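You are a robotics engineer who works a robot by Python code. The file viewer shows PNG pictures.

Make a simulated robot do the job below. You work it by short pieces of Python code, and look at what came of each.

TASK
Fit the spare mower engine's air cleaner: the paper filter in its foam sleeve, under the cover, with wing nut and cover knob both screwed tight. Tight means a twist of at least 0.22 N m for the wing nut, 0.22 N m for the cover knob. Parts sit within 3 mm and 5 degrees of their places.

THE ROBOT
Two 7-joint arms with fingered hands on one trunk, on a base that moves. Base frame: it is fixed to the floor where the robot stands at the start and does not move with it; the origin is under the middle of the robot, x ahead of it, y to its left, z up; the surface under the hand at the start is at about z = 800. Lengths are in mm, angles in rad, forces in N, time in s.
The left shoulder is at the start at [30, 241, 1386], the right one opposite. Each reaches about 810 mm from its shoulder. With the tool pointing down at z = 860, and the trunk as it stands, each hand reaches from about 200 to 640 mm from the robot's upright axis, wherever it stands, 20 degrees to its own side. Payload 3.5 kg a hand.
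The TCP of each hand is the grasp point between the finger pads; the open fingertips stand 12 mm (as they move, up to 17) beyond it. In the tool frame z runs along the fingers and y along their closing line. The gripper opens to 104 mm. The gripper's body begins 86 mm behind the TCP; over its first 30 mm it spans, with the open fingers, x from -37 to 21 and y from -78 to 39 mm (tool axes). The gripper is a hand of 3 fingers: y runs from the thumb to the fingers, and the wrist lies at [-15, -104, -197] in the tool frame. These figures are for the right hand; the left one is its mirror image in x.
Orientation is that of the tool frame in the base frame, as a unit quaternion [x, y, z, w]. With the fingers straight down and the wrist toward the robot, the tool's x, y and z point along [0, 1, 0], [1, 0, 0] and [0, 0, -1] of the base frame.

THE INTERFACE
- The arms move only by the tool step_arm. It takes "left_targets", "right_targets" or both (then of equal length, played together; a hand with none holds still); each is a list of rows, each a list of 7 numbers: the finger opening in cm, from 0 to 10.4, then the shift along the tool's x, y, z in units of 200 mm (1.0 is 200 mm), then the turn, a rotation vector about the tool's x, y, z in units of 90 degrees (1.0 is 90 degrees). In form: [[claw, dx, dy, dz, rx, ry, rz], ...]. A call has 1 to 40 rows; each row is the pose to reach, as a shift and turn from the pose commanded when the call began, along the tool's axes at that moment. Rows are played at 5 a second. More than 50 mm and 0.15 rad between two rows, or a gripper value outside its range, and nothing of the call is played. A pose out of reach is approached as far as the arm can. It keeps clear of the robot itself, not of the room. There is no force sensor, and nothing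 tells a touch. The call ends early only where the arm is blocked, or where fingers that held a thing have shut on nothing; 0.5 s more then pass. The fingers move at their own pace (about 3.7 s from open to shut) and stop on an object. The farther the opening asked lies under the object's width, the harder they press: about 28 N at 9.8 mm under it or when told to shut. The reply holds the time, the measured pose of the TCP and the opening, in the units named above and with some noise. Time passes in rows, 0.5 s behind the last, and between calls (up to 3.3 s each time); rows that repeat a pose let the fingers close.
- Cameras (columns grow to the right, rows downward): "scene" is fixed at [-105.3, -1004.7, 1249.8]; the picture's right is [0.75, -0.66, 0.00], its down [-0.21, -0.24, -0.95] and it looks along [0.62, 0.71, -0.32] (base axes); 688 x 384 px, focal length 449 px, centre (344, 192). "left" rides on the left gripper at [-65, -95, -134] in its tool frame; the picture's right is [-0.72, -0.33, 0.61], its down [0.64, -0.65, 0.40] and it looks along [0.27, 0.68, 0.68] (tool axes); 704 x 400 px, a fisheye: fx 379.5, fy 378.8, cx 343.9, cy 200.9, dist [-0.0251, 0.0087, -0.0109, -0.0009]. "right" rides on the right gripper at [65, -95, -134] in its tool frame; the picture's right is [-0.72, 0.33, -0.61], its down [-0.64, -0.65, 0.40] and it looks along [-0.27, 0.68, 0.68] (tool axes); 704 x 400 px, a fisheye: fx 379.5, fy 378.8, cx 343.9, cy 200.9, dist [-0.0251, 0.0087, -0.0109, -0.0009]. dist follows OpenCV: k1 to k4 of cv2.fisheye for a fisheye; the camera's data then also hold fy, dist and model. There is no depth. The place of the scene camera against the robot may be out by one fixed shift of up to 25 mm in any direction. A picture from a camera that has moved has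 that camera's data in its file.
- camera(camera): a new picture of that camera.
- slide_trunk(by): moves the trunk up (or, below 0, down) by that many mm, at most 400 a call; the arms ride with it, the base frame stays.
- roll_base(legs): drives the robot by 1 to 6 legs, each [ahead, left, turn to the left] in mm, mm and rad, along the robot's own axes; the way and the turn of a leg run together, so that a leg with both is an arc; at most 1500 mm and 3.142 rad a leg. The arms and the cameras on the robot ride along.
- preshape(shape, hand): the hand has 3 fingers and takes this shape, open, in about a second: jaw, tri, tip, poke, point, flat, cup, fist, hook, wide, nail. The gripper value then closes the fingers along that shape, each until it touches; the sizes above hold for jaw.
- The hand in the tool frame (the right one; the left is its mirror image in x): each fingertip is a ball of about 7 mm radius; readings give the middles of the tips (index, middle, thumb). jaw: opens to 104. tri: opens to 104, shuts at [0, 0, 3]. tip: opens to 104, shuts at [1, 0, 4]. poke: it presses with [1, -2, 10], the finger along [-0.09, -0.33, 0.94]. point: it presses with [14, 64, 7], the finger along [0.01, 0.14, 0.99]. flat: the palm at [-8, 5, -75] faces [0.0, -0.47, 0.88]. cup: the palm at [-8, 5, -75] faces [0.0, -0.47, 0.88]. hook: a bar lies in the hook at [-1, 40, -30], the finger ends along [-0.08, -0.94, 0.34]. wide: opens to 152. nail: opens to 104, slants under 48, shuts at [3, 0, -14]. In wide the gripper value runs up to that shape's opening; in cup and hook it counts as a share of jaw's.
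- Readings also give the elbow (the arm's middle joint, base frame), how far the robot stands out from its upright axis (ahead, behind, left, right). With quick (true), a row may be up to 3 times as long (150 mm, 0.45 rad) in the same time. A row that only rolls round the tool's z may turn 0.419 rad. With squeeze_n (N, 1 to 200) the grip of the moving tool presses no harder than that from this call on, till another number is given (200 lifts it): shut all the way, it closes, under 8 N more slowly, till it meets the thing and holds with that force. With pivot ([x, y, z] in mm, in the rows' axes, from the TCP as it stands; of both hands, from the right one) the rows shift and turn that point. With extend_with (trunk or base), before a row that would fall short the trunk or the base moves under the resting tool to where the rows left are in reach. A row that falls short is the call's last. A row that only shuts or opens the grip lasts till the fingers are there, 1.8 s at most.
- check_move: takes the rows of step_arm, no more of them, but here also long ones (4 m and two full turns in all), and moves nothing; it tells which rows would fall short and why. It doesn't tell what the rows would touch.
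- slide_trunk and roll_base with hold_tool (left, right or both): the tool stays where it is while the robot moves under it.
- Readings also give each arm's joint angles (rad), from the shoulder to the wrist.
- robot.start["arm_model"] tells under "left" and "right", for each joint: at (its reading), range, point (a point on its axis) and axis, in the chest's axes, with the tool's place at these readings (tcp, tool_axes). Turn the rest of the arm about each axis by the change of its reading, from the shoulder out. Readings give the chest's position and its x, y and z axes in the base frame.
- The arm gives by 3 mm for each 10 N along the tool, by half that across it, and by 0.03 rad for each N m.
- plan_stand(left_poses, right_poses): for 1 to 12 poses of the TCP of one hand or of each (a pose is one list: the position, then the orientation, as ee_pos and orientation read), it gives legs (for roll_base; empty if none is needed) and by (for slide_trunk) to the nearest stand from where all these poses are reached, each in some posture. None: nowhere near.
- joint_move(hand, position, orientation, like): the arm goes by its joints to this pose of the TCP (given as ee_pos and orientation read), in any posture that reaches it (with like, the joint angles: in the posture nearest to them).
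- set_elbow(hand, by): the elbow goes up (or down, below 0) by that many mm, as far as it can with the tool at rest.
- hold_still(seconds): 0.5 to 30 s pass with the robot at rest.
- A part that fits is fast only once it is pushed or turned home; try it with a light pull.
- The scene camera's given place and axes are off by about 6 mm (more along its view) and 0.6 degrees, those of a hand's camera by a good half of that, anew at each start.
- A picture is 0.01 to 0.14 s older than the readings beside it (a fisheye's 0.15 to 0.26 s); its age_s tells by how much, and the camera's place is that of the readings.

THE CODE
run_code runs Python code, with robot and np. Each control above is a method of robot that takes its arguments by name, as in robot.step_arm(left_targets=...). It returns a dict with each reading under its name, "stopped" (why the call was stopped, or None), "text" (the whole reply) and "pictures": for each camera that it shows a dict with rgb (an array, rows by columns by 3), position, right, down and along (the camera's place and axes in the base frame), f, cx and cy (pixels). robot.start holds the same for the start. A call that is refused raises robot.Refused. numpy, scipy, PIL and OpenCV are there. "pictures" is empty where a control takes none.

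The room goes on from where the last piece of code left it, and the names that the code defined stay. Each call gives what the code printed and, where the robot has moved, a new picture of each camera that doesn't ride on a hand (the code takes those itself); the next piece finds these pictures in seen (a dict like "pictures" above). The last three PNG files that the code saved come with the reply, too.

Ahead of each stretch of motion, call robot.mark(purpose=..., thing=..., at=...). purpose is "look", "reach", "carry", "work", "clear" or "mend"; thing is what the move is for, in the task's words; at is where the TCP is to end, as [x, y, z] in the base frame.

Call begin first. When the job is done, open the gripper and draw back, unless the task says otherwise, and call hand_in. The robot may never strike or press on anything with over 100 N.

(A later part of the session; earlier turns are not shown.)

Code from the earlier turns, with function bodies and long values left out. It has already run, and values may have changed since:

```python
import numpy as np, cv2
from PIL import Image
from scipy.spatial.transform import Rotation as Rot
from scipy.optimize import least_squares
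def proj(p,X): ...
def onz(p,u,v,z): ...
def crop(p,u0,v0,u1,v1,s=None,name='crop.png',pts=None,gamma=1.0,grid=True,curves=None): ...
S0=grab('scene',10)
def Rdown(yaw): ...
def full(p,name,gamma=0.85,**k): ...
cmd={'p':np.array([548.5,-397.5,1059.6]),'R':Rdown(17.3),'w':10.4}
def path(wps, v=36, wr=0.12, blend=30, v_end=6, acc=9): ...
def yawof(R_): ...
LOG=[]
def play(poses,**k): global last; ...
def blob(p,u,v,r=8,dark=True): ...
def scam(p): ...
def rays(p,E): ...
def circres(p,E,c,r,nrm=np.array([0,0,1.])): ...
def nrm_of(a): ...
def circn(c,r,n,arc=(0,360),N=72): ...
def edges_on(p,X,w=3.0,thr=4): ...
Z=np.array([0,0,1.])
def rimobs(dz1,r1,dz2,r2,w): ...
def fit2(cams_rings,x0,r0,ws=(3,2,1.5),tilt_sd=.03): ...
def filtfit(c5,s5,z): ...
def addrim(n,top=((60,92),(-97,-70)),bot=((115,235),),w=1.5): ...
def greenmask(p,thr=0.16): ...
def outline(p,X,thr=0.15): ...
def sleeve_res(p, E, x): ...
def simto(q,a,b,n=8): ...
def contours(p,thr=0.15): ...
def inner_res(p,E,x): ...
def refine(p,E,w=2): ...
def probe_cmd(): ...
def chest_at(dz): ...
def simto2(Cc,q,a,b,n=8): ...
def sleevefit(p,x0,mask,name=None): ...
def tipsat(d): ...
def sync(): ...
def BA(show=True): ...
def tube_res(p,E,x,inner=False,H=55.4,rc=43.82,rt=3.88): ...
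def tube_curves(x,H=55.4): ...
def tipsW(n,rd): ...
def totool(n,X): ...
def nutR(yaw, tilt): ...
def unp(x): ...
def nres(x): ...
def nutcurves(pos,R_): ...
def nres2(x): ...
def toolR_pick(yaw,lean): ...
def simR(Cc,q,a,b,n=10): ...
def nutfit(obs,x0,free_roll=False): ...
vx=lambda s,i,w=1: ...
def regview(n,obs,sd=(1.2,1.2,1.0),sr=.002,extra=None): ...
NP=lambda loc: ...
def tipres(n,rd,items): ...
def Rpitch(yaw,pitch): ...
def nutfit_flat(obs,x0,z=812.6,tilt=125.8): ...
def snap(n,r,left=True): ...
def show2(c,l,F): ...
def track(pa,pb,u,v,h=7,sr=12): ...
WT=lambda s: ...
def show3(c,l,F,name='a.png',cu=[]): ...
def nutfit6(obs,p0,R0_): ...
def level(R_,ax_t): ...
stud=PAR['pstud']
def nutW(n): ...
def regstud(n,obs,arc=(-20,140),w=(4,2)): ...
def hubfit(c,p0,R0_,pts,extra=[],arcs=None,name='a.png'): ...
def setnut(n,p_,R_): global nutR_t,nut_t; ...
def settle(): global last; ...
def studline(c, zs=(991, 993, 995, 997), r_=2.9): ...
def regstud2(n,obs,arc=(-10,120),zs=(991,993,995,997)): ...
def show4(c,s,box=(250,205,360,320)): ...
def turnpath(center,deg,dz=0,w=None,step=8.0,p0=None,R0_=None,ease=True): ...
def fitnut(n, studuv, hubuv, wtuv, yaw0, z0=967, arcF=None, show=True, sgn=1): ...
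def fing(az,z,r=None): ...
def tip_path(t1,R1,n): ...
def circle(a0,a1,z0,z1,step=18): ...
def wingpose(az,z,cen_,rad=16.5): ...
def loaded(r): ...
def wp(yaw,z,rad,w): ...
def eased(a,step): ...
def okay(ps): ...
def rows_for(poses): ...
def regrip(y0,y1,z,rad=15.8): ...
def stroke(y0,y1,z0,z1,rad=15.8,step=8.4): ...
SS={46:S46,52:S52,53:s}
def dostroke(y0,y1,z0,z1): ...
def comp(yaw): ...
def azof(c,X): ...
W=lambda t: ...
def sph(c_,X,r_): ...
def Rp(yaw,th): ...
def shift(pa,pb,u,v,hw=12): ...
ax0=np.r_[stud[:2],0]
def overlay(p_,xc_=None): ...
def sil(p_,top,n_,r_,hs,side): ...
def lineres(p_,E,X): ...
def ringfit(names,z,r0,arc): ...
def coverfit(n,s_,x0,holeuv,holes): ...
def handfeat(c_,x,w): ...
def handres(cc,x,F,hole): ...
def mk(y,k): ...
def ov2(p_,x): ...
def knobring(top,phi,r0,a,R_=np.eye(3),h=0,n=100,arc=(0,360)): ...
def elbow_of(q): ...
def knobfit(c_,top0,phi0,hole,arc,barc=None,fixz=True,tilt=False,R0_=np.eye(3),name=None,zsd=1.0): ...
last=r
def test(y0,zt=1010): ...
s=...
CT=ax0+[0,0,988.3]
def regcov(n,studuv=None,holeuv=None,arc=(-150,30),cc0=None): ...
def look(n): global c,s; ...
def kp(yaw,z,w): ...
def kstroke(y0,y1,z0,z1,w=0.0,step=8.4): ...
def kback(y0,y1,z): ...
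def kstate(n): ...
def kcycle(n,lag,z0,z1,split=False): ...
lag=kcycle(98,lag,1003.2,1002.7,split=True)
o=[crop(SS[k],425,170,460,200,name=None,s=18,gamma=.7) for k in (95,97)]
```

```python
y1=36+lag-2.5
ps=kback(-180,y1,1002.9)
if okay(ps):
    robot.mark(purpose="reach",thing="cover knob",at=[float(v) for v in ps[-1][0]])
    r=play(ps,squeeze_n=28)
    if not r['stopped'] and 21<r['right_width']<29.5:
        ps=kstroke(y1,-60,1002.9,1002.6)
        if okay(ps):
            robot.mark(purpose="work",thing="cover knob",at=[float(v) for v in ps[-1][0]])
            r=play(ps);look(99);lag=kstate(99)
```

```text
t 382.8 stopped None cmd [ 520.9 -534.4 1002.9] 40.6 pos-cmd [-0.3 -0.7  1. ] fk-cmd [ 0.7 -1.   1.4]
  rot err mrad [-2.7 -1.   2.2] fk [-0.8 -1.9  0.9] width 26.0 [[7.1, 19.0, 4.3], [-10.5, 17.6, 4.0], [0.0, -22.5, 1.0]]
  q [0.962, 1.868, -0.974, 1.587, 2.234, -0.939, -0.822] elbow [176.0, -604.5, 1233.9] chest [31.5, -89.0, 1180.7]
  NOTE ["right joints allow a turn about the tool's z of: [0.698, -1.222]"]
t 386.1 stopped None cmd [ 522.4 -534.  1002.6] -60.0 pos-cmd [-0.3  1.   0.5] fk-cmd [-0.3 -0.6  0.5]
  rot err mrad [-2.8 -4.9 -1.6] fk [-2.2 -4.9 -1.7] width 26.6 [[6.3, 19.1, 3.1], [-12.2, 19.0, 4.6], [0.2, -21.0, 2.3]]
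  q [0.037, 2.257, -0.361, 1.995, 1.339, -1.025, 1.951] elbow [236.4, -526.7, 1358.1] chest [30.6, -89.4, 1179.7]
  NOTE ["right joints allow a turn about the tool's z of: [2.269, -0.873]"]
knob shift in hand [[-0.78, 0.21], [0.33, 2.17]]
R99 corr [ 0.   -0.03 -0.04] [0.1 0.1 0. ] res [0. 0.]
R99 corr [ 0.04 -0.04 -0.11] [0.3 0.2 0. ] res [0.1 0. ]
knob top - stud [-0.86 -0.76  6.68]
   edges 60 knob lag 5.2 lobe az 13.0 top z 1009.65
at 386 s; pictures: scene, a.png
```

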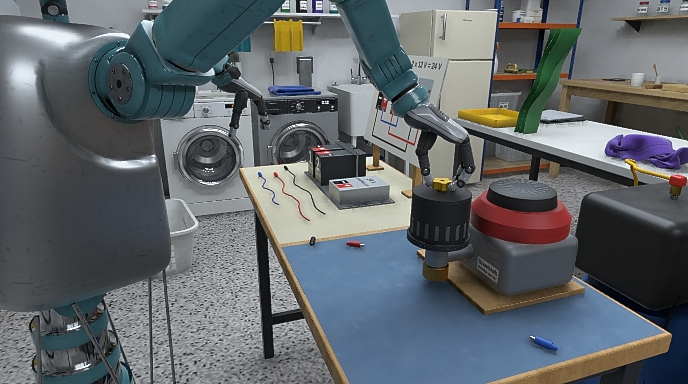

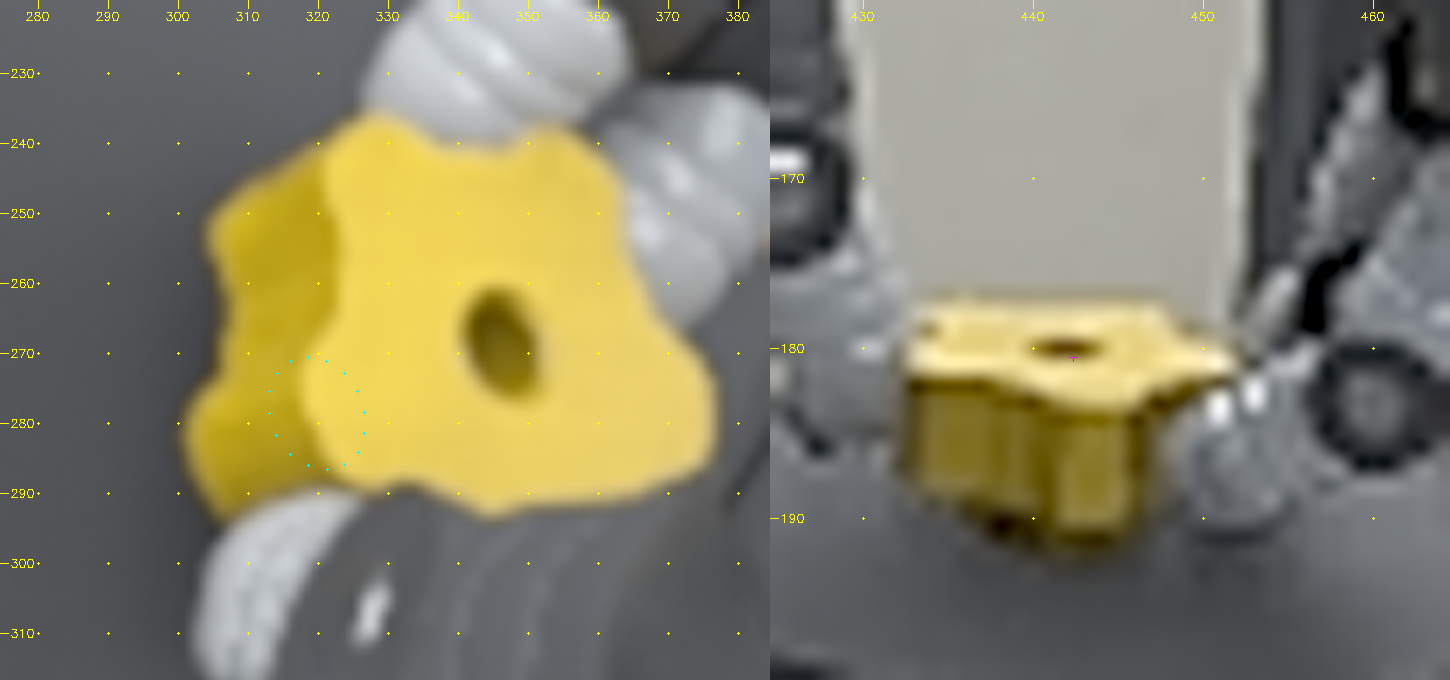

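```python
yy=-60;n=99
while yy>-179:
    ps=kstroke(yy,yy-60,1002.5,1002.4)
    if not okay(ps): break
    robot.mark(purpose="work",thing="cover knob",at=[float(v) for v in ps[-1][0]])
    r=play(ps);yy-=60;n+=1;look(n);lag=kstate(n)
    if r['stopped'] or not 0<lag<9: break
print(yy,n)
```

```text
t 388.5 stopped None cmd [ 523.5 -535.2 1002.4] -120.0 pos-cmd [-1.3  0.1 -1.2] fk-cmd [-1.6 -2.  -0.1]
  rot err mrad [-3.  -3.3 -4.7] fk [-4.2  0.  -5.7] width 25.4 [[6.3, 19.1, 3.1], [-12.2, 19.0, 4.6], [0.2, -21.0, 2.3]]
  q [-0.449, 2.346, -0.023, 1.525, 1.927, -1.484, 2.498] elbow [321.5, -476.1, 1333.0] chest [30.2, -89.6, 1180.2]
  NOTE ["right joints allow a turn about the tool's z of: [1.222, -1.92]"]
knob shift in hand [[0.38, 1.22], [1.44, 2.05]]
R100 corr [ 0.01 -0.19  0.15] [-0.2 -0.2  0. ] res [0.1 0.5]
R100 corr [ 0.05 -0.24  0.26] [-0.2  0.1  0. ] res [0.  0.2]
knob top - stud [-1.54 -0.8   5.16]
   edges 57 knob lag 5.4 lobe az 25.1 top z 1009.67
t 390.7 stopped None cmd [ 523.3 -536.2 1002.4] -180.0 pos-cmd [-1.1 -0.7  0.5] fk-cmd [-0.5  0.6 -0.7]
  rot err mrad [-0.   5.7 -0. ] fk [ 1.   6.2 -0.5] width 25.0 [[6.9, 19.4, 2.8], [-11.3, 19.1, 4.4], [0.2, -21.0, 2.3]]
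  q [-0.81, 2.327, 0.094, 0.883, 2.491, -1.859, 2.99] elbow [364.0, -464.8, 1275.7] chest [31.2, -87.9, 1179.0]
  NOTE ["right joints allow a turn about the tool's z of: [0.175, -2.967]"]
knob shift in hand [[-0.11, -0.03], [1.36, 1.3]]
R101 corr [-0.39  0.22 -0.34] [ 0.1 -0.1  0. ] res [0.2 0.2]
R101 corr [-0.43  0.24 -0.35] [ 0.1 -0.3  0. ] res [0. 0.]
knob top - stud [-1.12  0.72  6.22]
   edges 59 knob lag 6.1 lobe az 38.0 top z 1010.31
-180 101
at 391 s; pictures: scene, a.png
```

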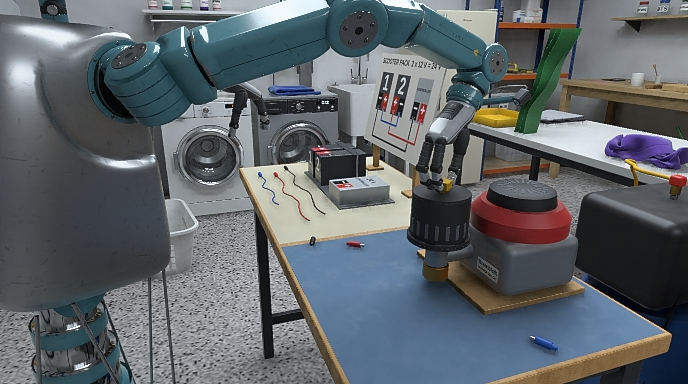

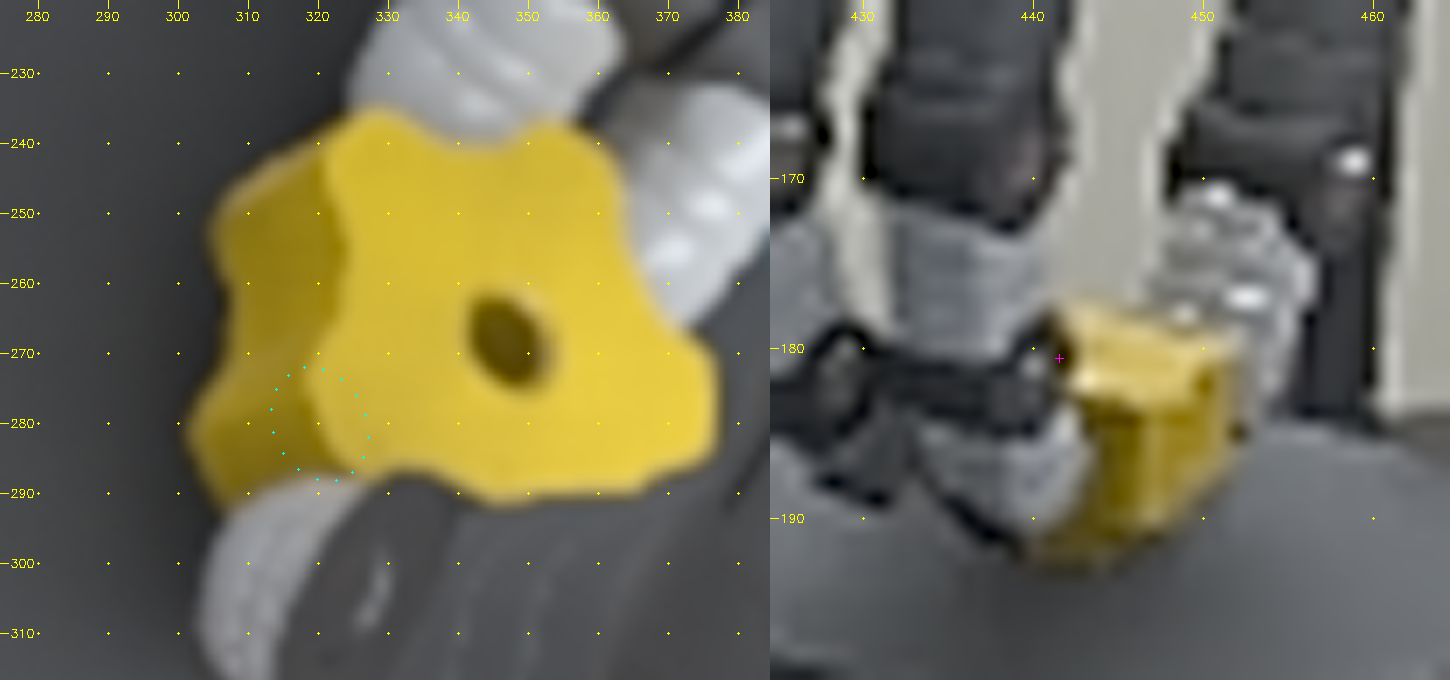

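```python
print('scene shift',shift(SS[98],SS[101],447,182,5),shift(SS[87],SS[101],447,181,5))
print('cover',[shift(SS[81],SS[101],*k).tolist() for k in [(437,231,9),(453,231,9)]],[shift(SS[75],SS[101],*k).tolist() for k in [(437,231,9),(453,231,9)]])
o=[crop(SS[81],428,154,456,198,name=None,s=16,gamma=.6),crop(SS[86],428,154,456,198,name=None,s=16,gamma=.6),crop(SS[99],428,154,456,198,name=None,s=16,gamma=.6)];Image.fromarray(np.hstack(o)).save('b.png')
for k,u in ((81,443),(86,441),(99,441)):
    p_=SS[k]['rgb'][:,u-1:u+2].mean(1);v0=168 if k==81 else 186;print(k,v0,np.round(p_[v0:v0+10,0]-p_[v0:v0+10,2]).astype(int),np.round(p_[v0:v0+10,2]).astype(int))
print([(z,proj(s,ax0+[0,0,z])[0][1].round(2)) for z in (988,989,1008,1009,1010,1013,1014)])
```

```text
scene shift [0.37 0.41] [0.61 2.31]
cover [[-0.01, -0.01], [-0.01, -0.0]] [[-0.36, -0.35], [-0.21, -0.17]]
81 168 [76 76 72 64 50 31 17 11 10 10] [ 20  21  30  11   6  40 141 129 129 129]
86 186 [75 65 45 37 19  6  0 -2 -2 -3] [16 16  0 13  4  8 31 31 38 42]
99 186 [74 73 70 66 52 32 19  5 -2 -3] [ 5  9 10 16 12  2 16 33 40 44]
[(988, np.float64(191.77)), (989, np.float64(191.24)), (1008, np.float64(181.02)), (1009, np.float64(180.48)), (1010, np.float64(179.93)), (1013, np.float64(178.3)), (1014, np.float64(177.76))]
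at 391 s; pictures: b.png
```

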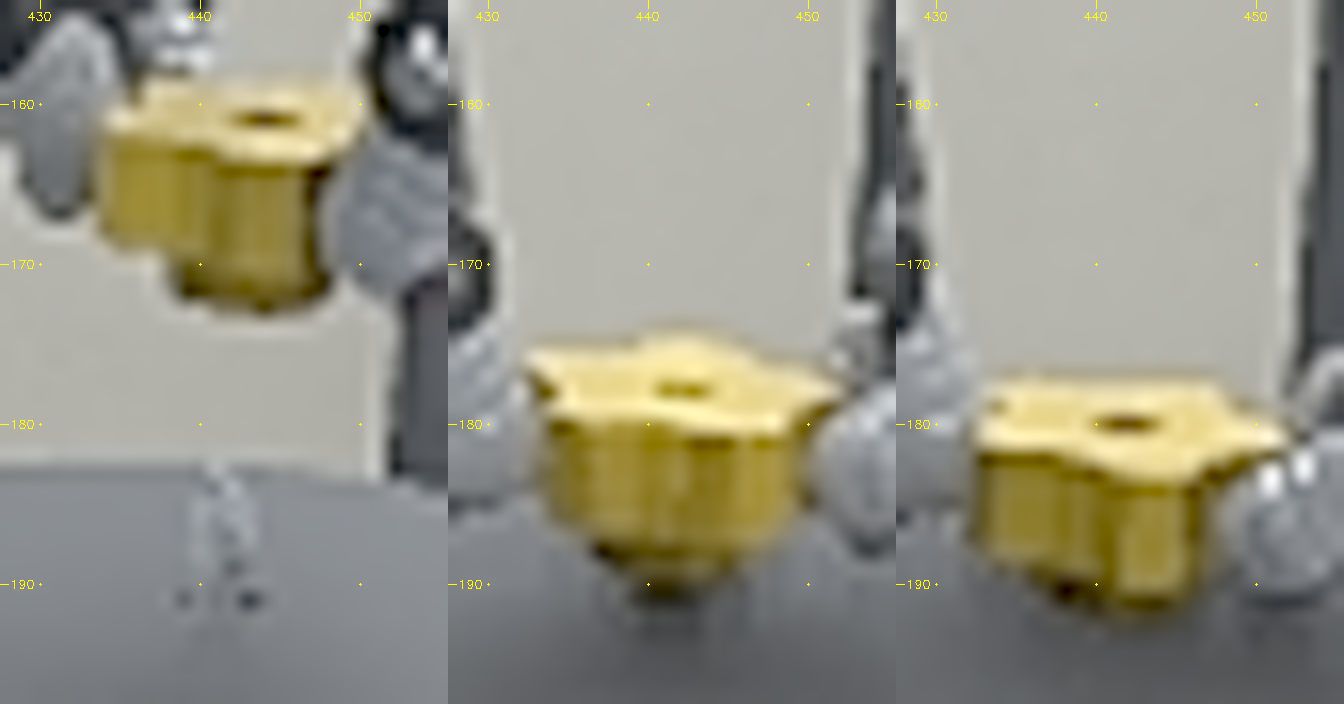

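```python
lag=kcycle(103,lag,1002.2,1001.7,split=True)
if 103 in SS: print('scene shift',shift(SS[101],SS[103],447,182,5))
```

```text
t 397.2 stopped None cmd [ 520.9 -534.4 1002.2] 39.6 pos-cmd [-2.4 -1.   0.3] fk-cmd [-0.4 -1.1 -2.1]
  rot err mrad [ 3.6 -1.7  2.2] fk [2.2 0.8 0.5] width 26.9 [[5.2, 20.8, 2.6], [-11.6, 19.4, 2.6], [0.6, -20.4, 3.2]]
  q [0.96, 1.874, -0.986, 1.593, 2.236, -0.922, -0.81] elbow [174.2, -606.7, 1233.4] chest [31.2, -87.8, 1179.1]
  NOTE ["right joints allow a turn about the tool's z of: [0.698, -1.222]"]
t 400.4 stopped None cmd [ 522.4 -534.  1002. ] -60.0 pos-cmd [ 0.7  1.9 -0.4] fk-cmd [0.4 1.1 0.1]
  rot err mrad [-2.3 -6.8  8.6] fk [-0.5 -4.9  8.1] width 24.3 [[5.6, 18.6, 4.6], [-11.6, 19.4, 2.6], [-1.7, -20.0, 1.5]]
  q [0.035, 2.253, -0.365, 1.997, 1.33, -1.016, 1.95] elbow [234.8, -530.2, 1359.4] chest [31.0, -88.1, 1180.9]
  NOTE ["right joints allow a turn about the tool's z of: [2.269, -0.873]"]
knob shift in hand [[1.78, -0.72], [4.3, 2.26]]
R102 corr [-0.44 -0.4  -0.61] [-0.   0.1 -0. ] res [0.3 0.8]
R102 corr [-0.58 -0.3  -0.48] [ 0.2  0.1 -0. ] res [0.1 0.3]
knob top - stud [-0.49  0.09  4.75]
   edges 58 knob lag 11.4 lobe az 19.8 top z 1008.74
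at 400 s; pictures: scene, a.png
```

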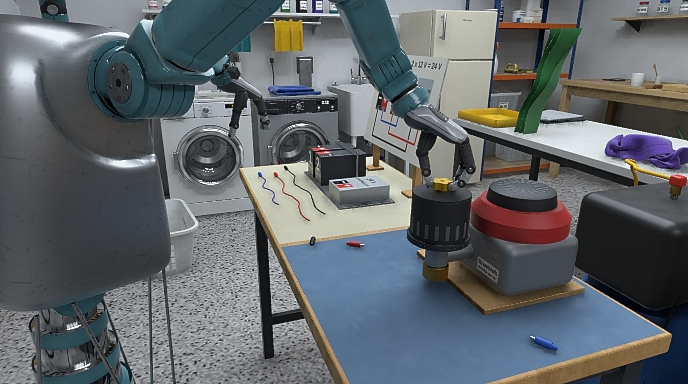

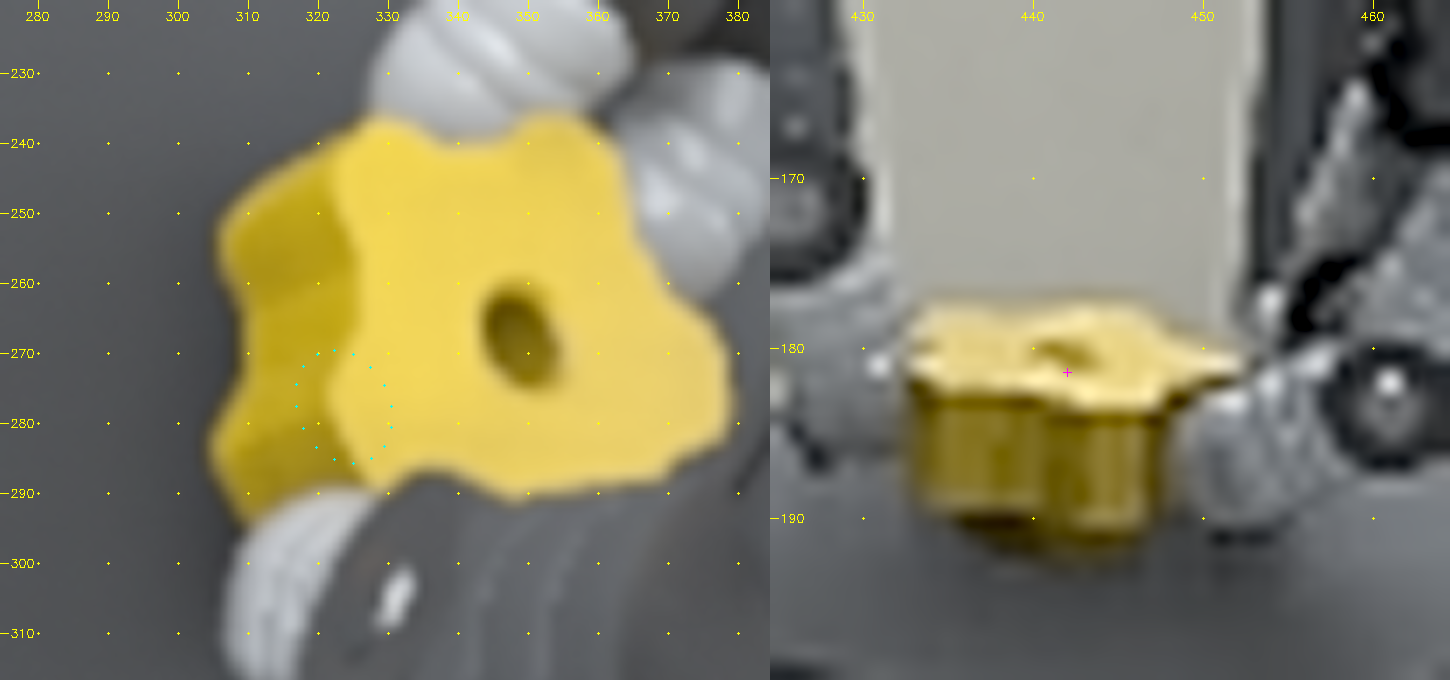

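```python
ps=kstroke(-60,-80,1002.0,1002.0,step=4)
if okay(ps):
    robot.mark(purpose="work",thing="cover knob",at=[float(v) for v in ps[-1][0]])
    r=play(ps);look(103);lag=kstate(103)
    print('cover',[shift(SS[81],SS[103],*k).tolist() for k in [(437,231,9),(453,231,9)]])
```

```text
t 402.1 stopped None cmd [ 522.8 -534.3 1002. ] -80.0 pos-cmd [1.8 0.6 0.7] fk-cmd [0.5 0.5 0. ]
  rot err mrad [0.  0.  9.7] fk [1.  0.2 8.8] width 23.8 [[5.6, 18.6, 4.6], [-11.7, 20.4, 4.2], [0.2, -20.0, 2.5]]
  q [-0.145, 2.292, -0.211, 1.88, 1.522, -1.19, 2.159] elbow [268.4, -506.3, 1356.7] chest [30.8, -88.5, 1179.8]
  NOTE ["right joints allow a turn about the tool's z of: [1.92, -1.222]"]
knob shift in hand [[2.0, 0.19], [4.35, -1.23]]
R103 corr [-0.41 -0.29 -0.83] [0.5 0.5 0. ] res [0.1 0.6]
R103 corr [-0.46 -0.22 -0.82] [ 0.6  0.3 -0. ] res [0.  0.1]
knob top - stud [ 0.15 -0.12  5.08]
   edges 57 knob lag 14.3 lobe az 2.8 top z 1009.05
cover [[-0.11, 0.19], [-0.08, 0.07]]
at 402 s; pictures: scene, a.png
```

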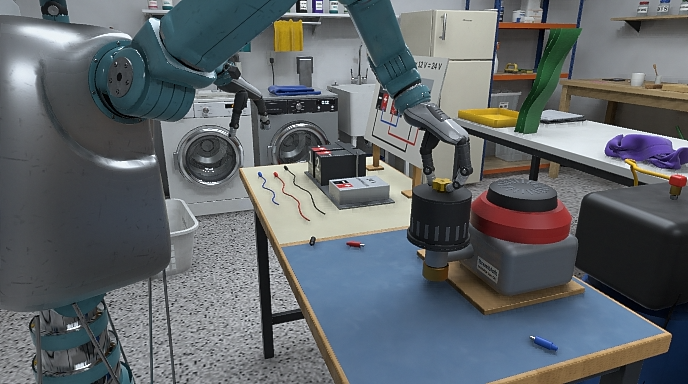

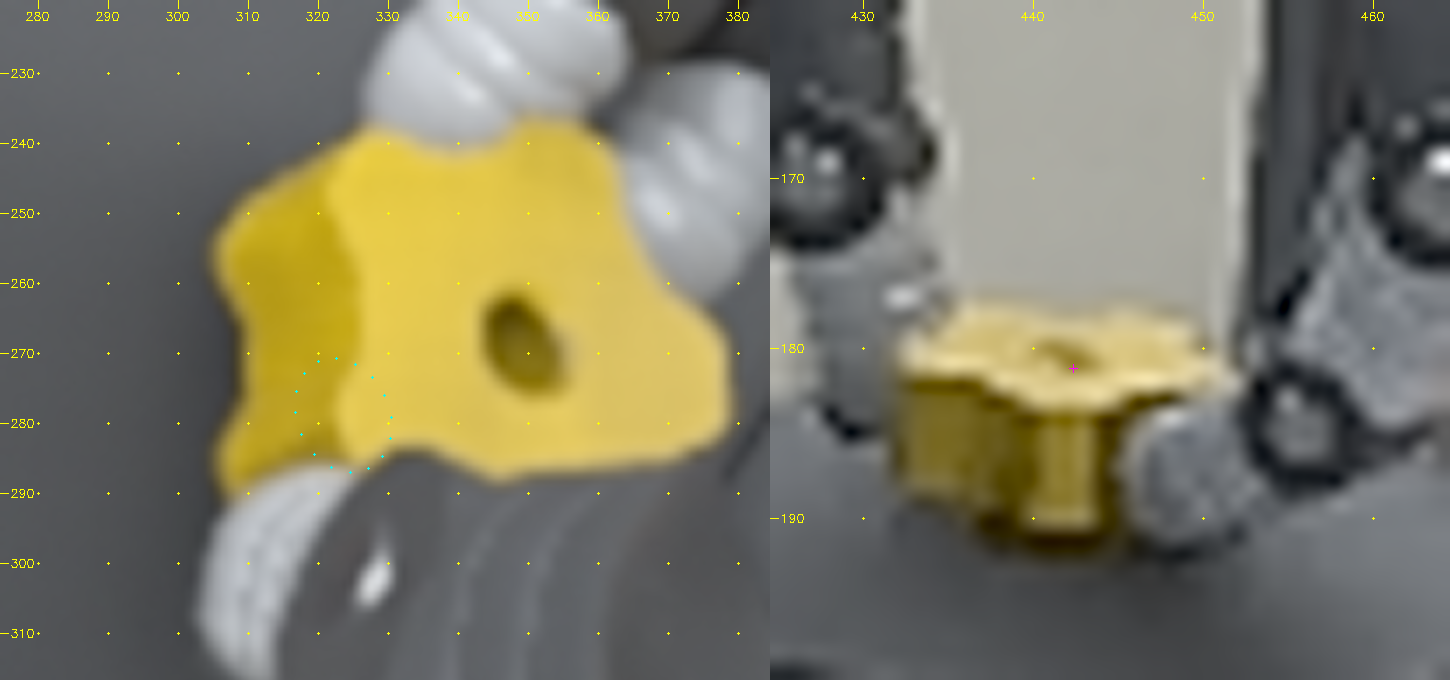

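```python
ps=kstroke(-80,-105,1002.0,1002.0,step=4)
if okay(ps):
    robot.mark(purpose="work",thing="cover knob",at=[float(v) for v in ps[-1][0]])
    r=play(ps);look(104);lag=kstate(104)
    print('cover',[shift(SS[81],SS[104],*k).tolist() for k in [(437,231,9),(453,231,9)]])
print([(round(yawof(cm['R'])),round(1000*Rot.from_matrix(Rot.from_quat(r_['right_orientation']).as_matrix()@cm['R'].T).as_rotvec()[2],1)) for cm,r_ in LOG[-30:]])
```

```text
t 404.0 stopped None cmd [ 523.3 -534.8 1002. ] -105.0 pos-cmd [ 2.5  0.1 -0.2] fk-cmd [ 1.1  0.  -0.3]
  rot err mrad [-0.8 -6.  13.1] fk [ 0.4 -3.1 13.2] width 23.4 [[7.0, 17.4, 3.8], [-11.6, 20.8, 3.4], [-4.2, -18.7, 2.0]]
  q [-0.34, 2.328, -0.077, 1.676, 1.768, -1.372, 2.374] elbow [300.5, -485.8, 1345.3] chest [30.9, -88.3, 1179.8]
  NOTE ["right joints allow a turn about the tool's z of: [1.396, -1.571]"]
knob shift in hand [[4.83, 1.05], [-6.16, 3.73]]
R104 corr [-0.25  0.41 -0.66] [ 0.2  1.  -0. ] res [0.5 1.3]
R104 corr [-0.16  0.76 -0.54] [ 0.2  0.5 -0. ] res [0.1 0.5]
knob top - stud [ 1.11 -0.17  4.86]
   edges 50 knob lag 25.5 lobe az 61.2 top z 1009.47
cover [[-0.07, -0.46], [-0.11, 0.06]]
[(80, np.float64(-3.7)), (80, np.float64(-3.7)), (80, np.float64(-3.7)), (80, np.float64(-1.7)), (-40, np.float64(-3.5)), (-180, np.float64(1.4)), (36, np.float64(1.8)), (-180, np.float64(-0.0)), (39, np.float64(2.7)), (-180, np.float64(-2.8)), (39, np.float64(-0.9)), (-60, np.float64(2.2)), (-180, np.float64(-0.0)), (37, np.float64(-3.3)), (-60, np.float64(-1.6)), (-180, np.float64(1.4)), (39, np.float64(-0.9)), (-60, np.float64(4.7)), (-180, np.float64(-0.0)), (38, np.float64(1.8)), (-60, np.float64(2.2)), (-180, np.float64(2.8)), (41, np.float64(2.2)), (-60, np.float64(-1.6)), (-120, np.float64(-4.7)), (-180, np.float64(-0.0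)), (40, np.float64(2.2)), (-60, np.float64(8.6)), (-80, np.float64(9.7)), (-105, np.float64(13.1))]
at 404 s; pictures: scene, a.png
```

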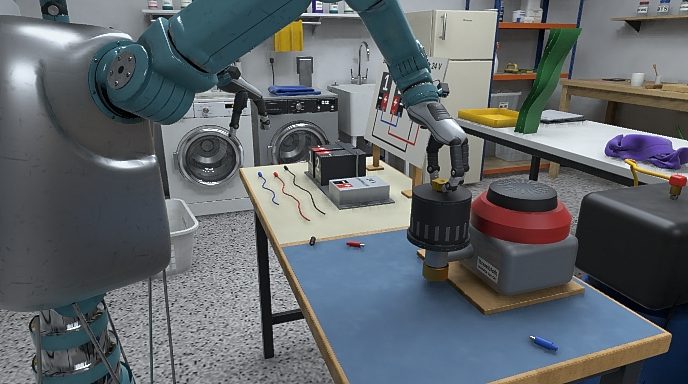

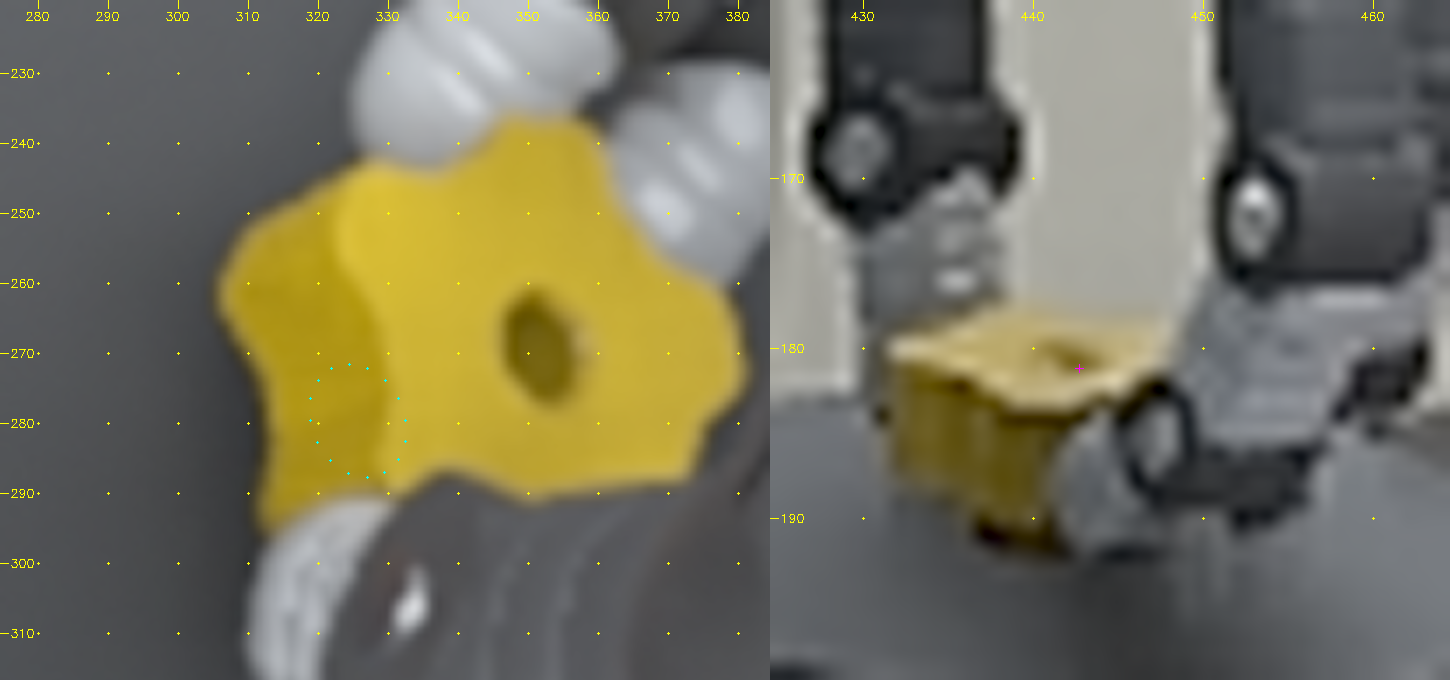

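```python
p0=cmd['p'].copy();R0_=cmd['R'].copy();pe=np.array([440,-440,1110.])
ps=[(p0,R0_,5.0)]+path([(p0+[0,0,70],R0_,9.0),(pe,Rdown(-90),9.0)],v=26,blend=25,v_end=5,acc=6)
if okay(ps):
    robot.mark(purpose="clear",thing="cover knob",at=[float(v) for v in pe])
    r=play(ps,squeeze_n=200)
    c,s,l=snap(105,r,left=False);SS[105]=s
    full(c,'c.png')
    _=crop(s,400,165,485,260,name='b.png',s=9,gamma=.55)
    S00=scam(S0);a=crop(S00,230,130,688,384,name=None,s=3,grid=False);b=crop(s,230,130,688,384,name=None,s=3,grid=False)
    Image.fromarray(np.vstack([a,b])).save('a.png')
    b_=azof(s,stud);E=edges_on(s,circn(CT+[0,0,.6],52,Z,(b_-150,b_+150),70),2)
    so=least_squares(lambda x:np.r_[circres(s,E,x[:3],52.1,nrm_of(x[3:]))/.3*np.sqrt(10/len(E)),(x[:2]-stud[:2])/1.5],np.r_[CT,0,0],loss='soft_l1');print('cover top',(so.x[:3]-ax0).round(2),'tilt',np.degrees(so.x[3:]).round(2))
    print('engine shift',shift(S00,s,487,268,10),shift(S00,s,525,205,12))
```

```text
t 407.9 stopped None cmd [ 440. -440. 1110.] -90.0 pos-cmd [0.8 1.5 0.8] fk-cmd [0.7 1.3 1.1]
  rot err mrad [-0.  2. -0.] fk [ 3.5 -2.9  1.8] width 89.1 [[6.1, 52.0, 5.0], [-10.5, 52.1, 3.9], [-0.3, -53.6, 2.5]]
  q [0.117, 2.363, 0.07, 2.128, 1.834, -1.663, 2.396] elbow [216.0, -501.1, 1394.6] chest [30.5, -88.5, 1179.9]
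  NOTE ["right joints allow a turn about the tool's z of: [1.047, -3.491]"]
cover top [-4.6000e-01  7.0000e-02  9.8933e+02] tilt [0.06 0.25]
engine shift [-0.  0.] [-0.07 -0.04]
at 408 s; pictures: scene, c.png, b.png, a.png
```

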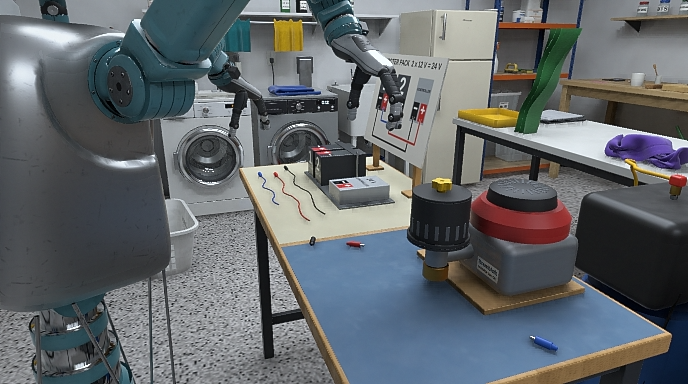

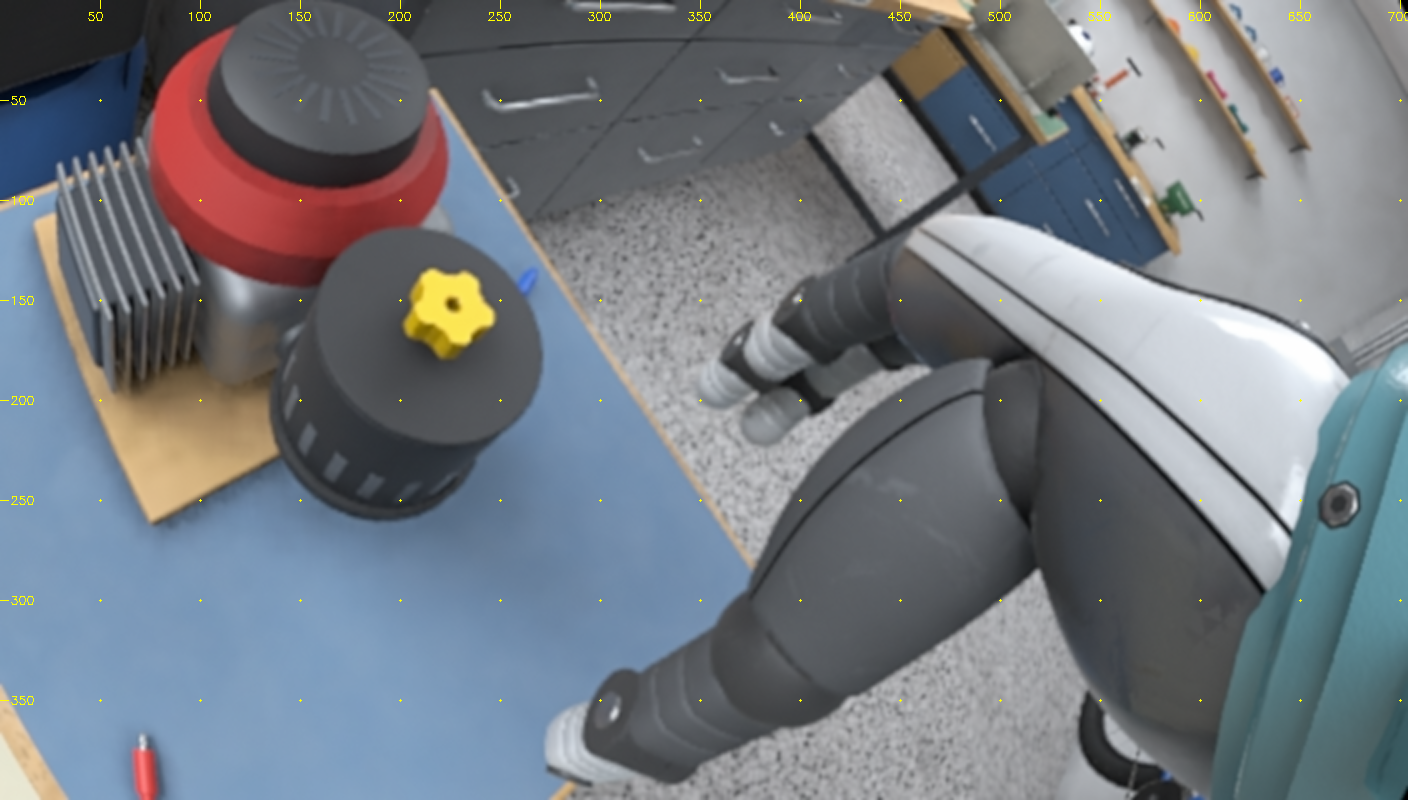

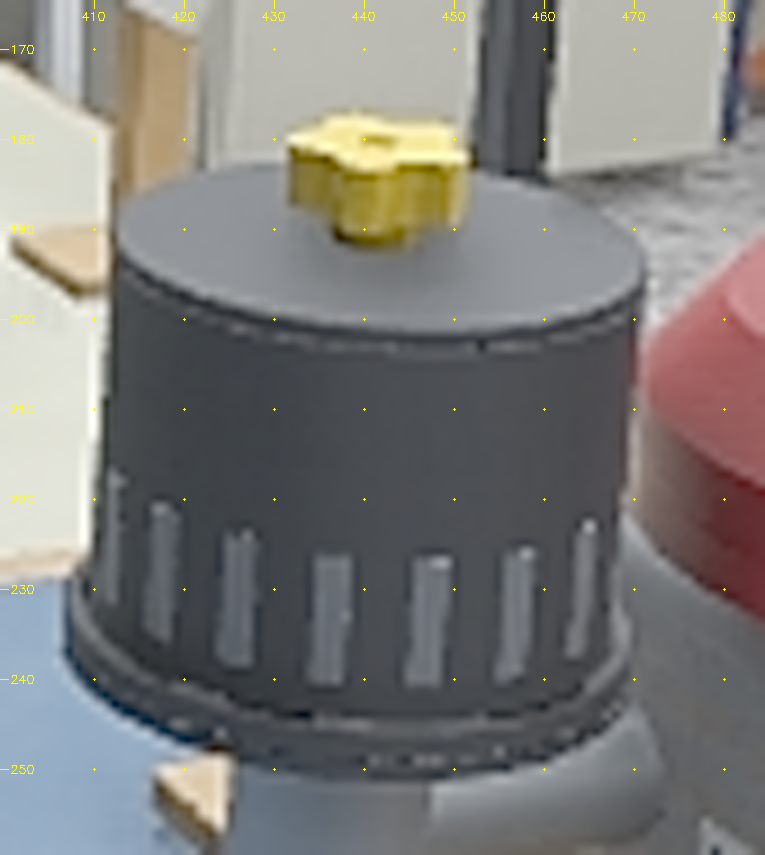

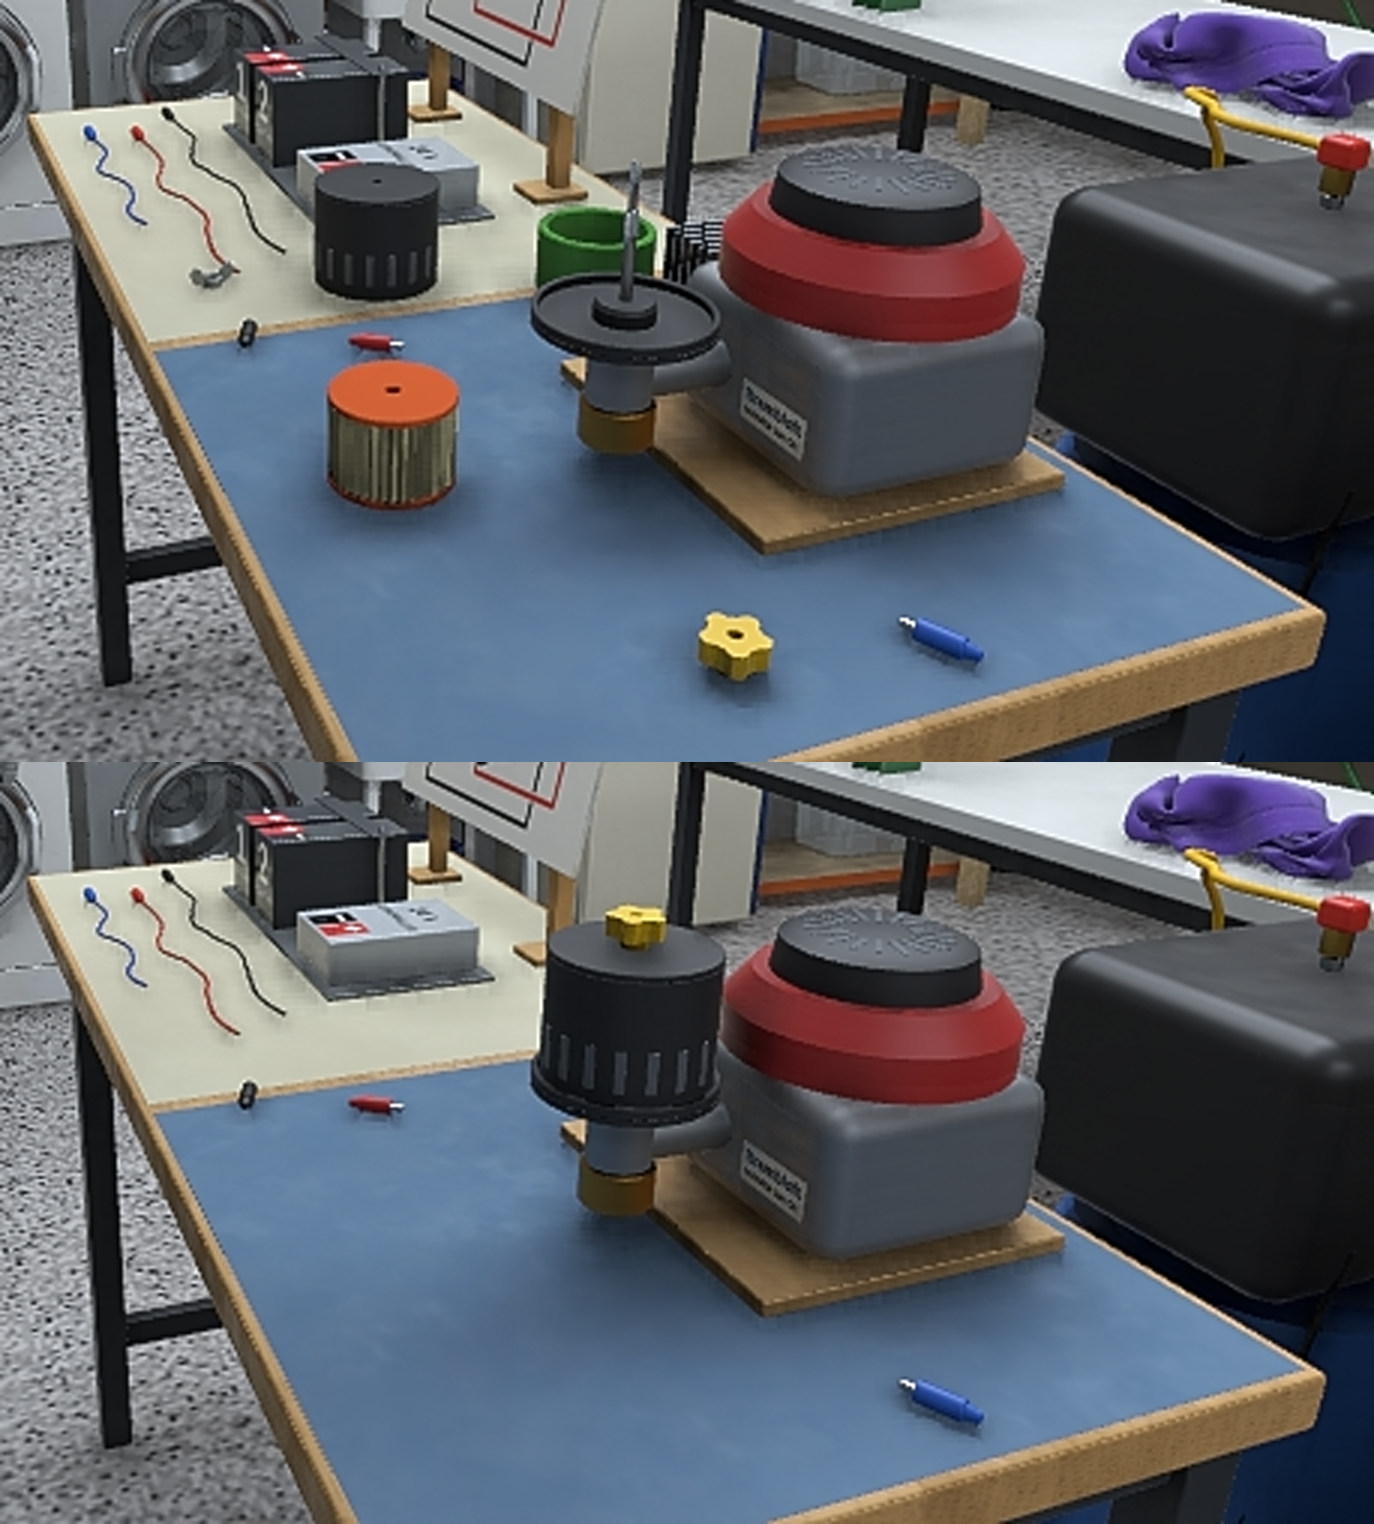

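```python
c,s,l=snap(106,last,left=False);kt=ax0+[0,0,1009];h=blob(c,226,152,r=7)
for ph in (50,61,72): x=knobfit(c,onz(c,*h,1009),ph,h,(0,355),None,zsd=1.0,name='a.png' if ph==61 else None)
```

```text
knob top [ 520.12 -532.   1009.94] lobe 62.8 tilt [0. 0.] cost 5.7
knob top [ 520.12 -532.   1009.94] lobe 62.8 tilt [-0.  0.] cost 5.5
knob top [ 520.12 -532.   1009.94] lobe 62.9 tilt [-0.  0.] cost 5.6
at 408 s; pictures: a.png
```

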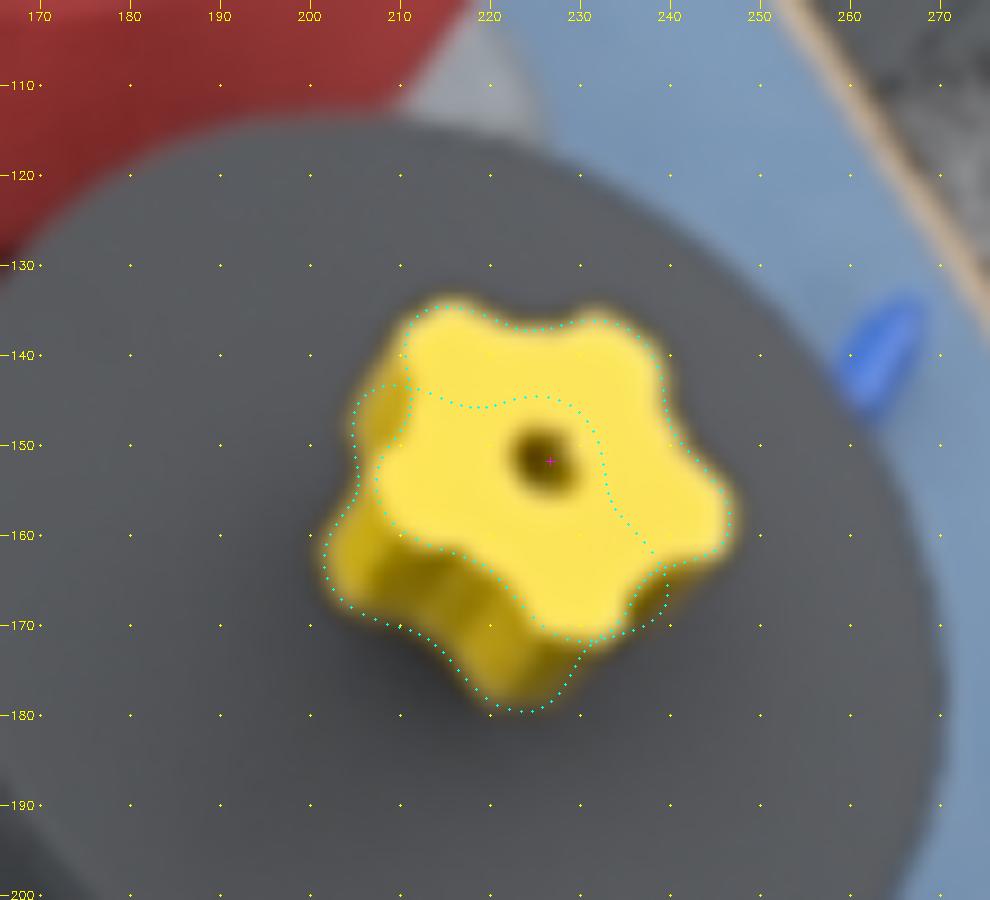

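Request:
hand_in()

```text
Handed in.
```

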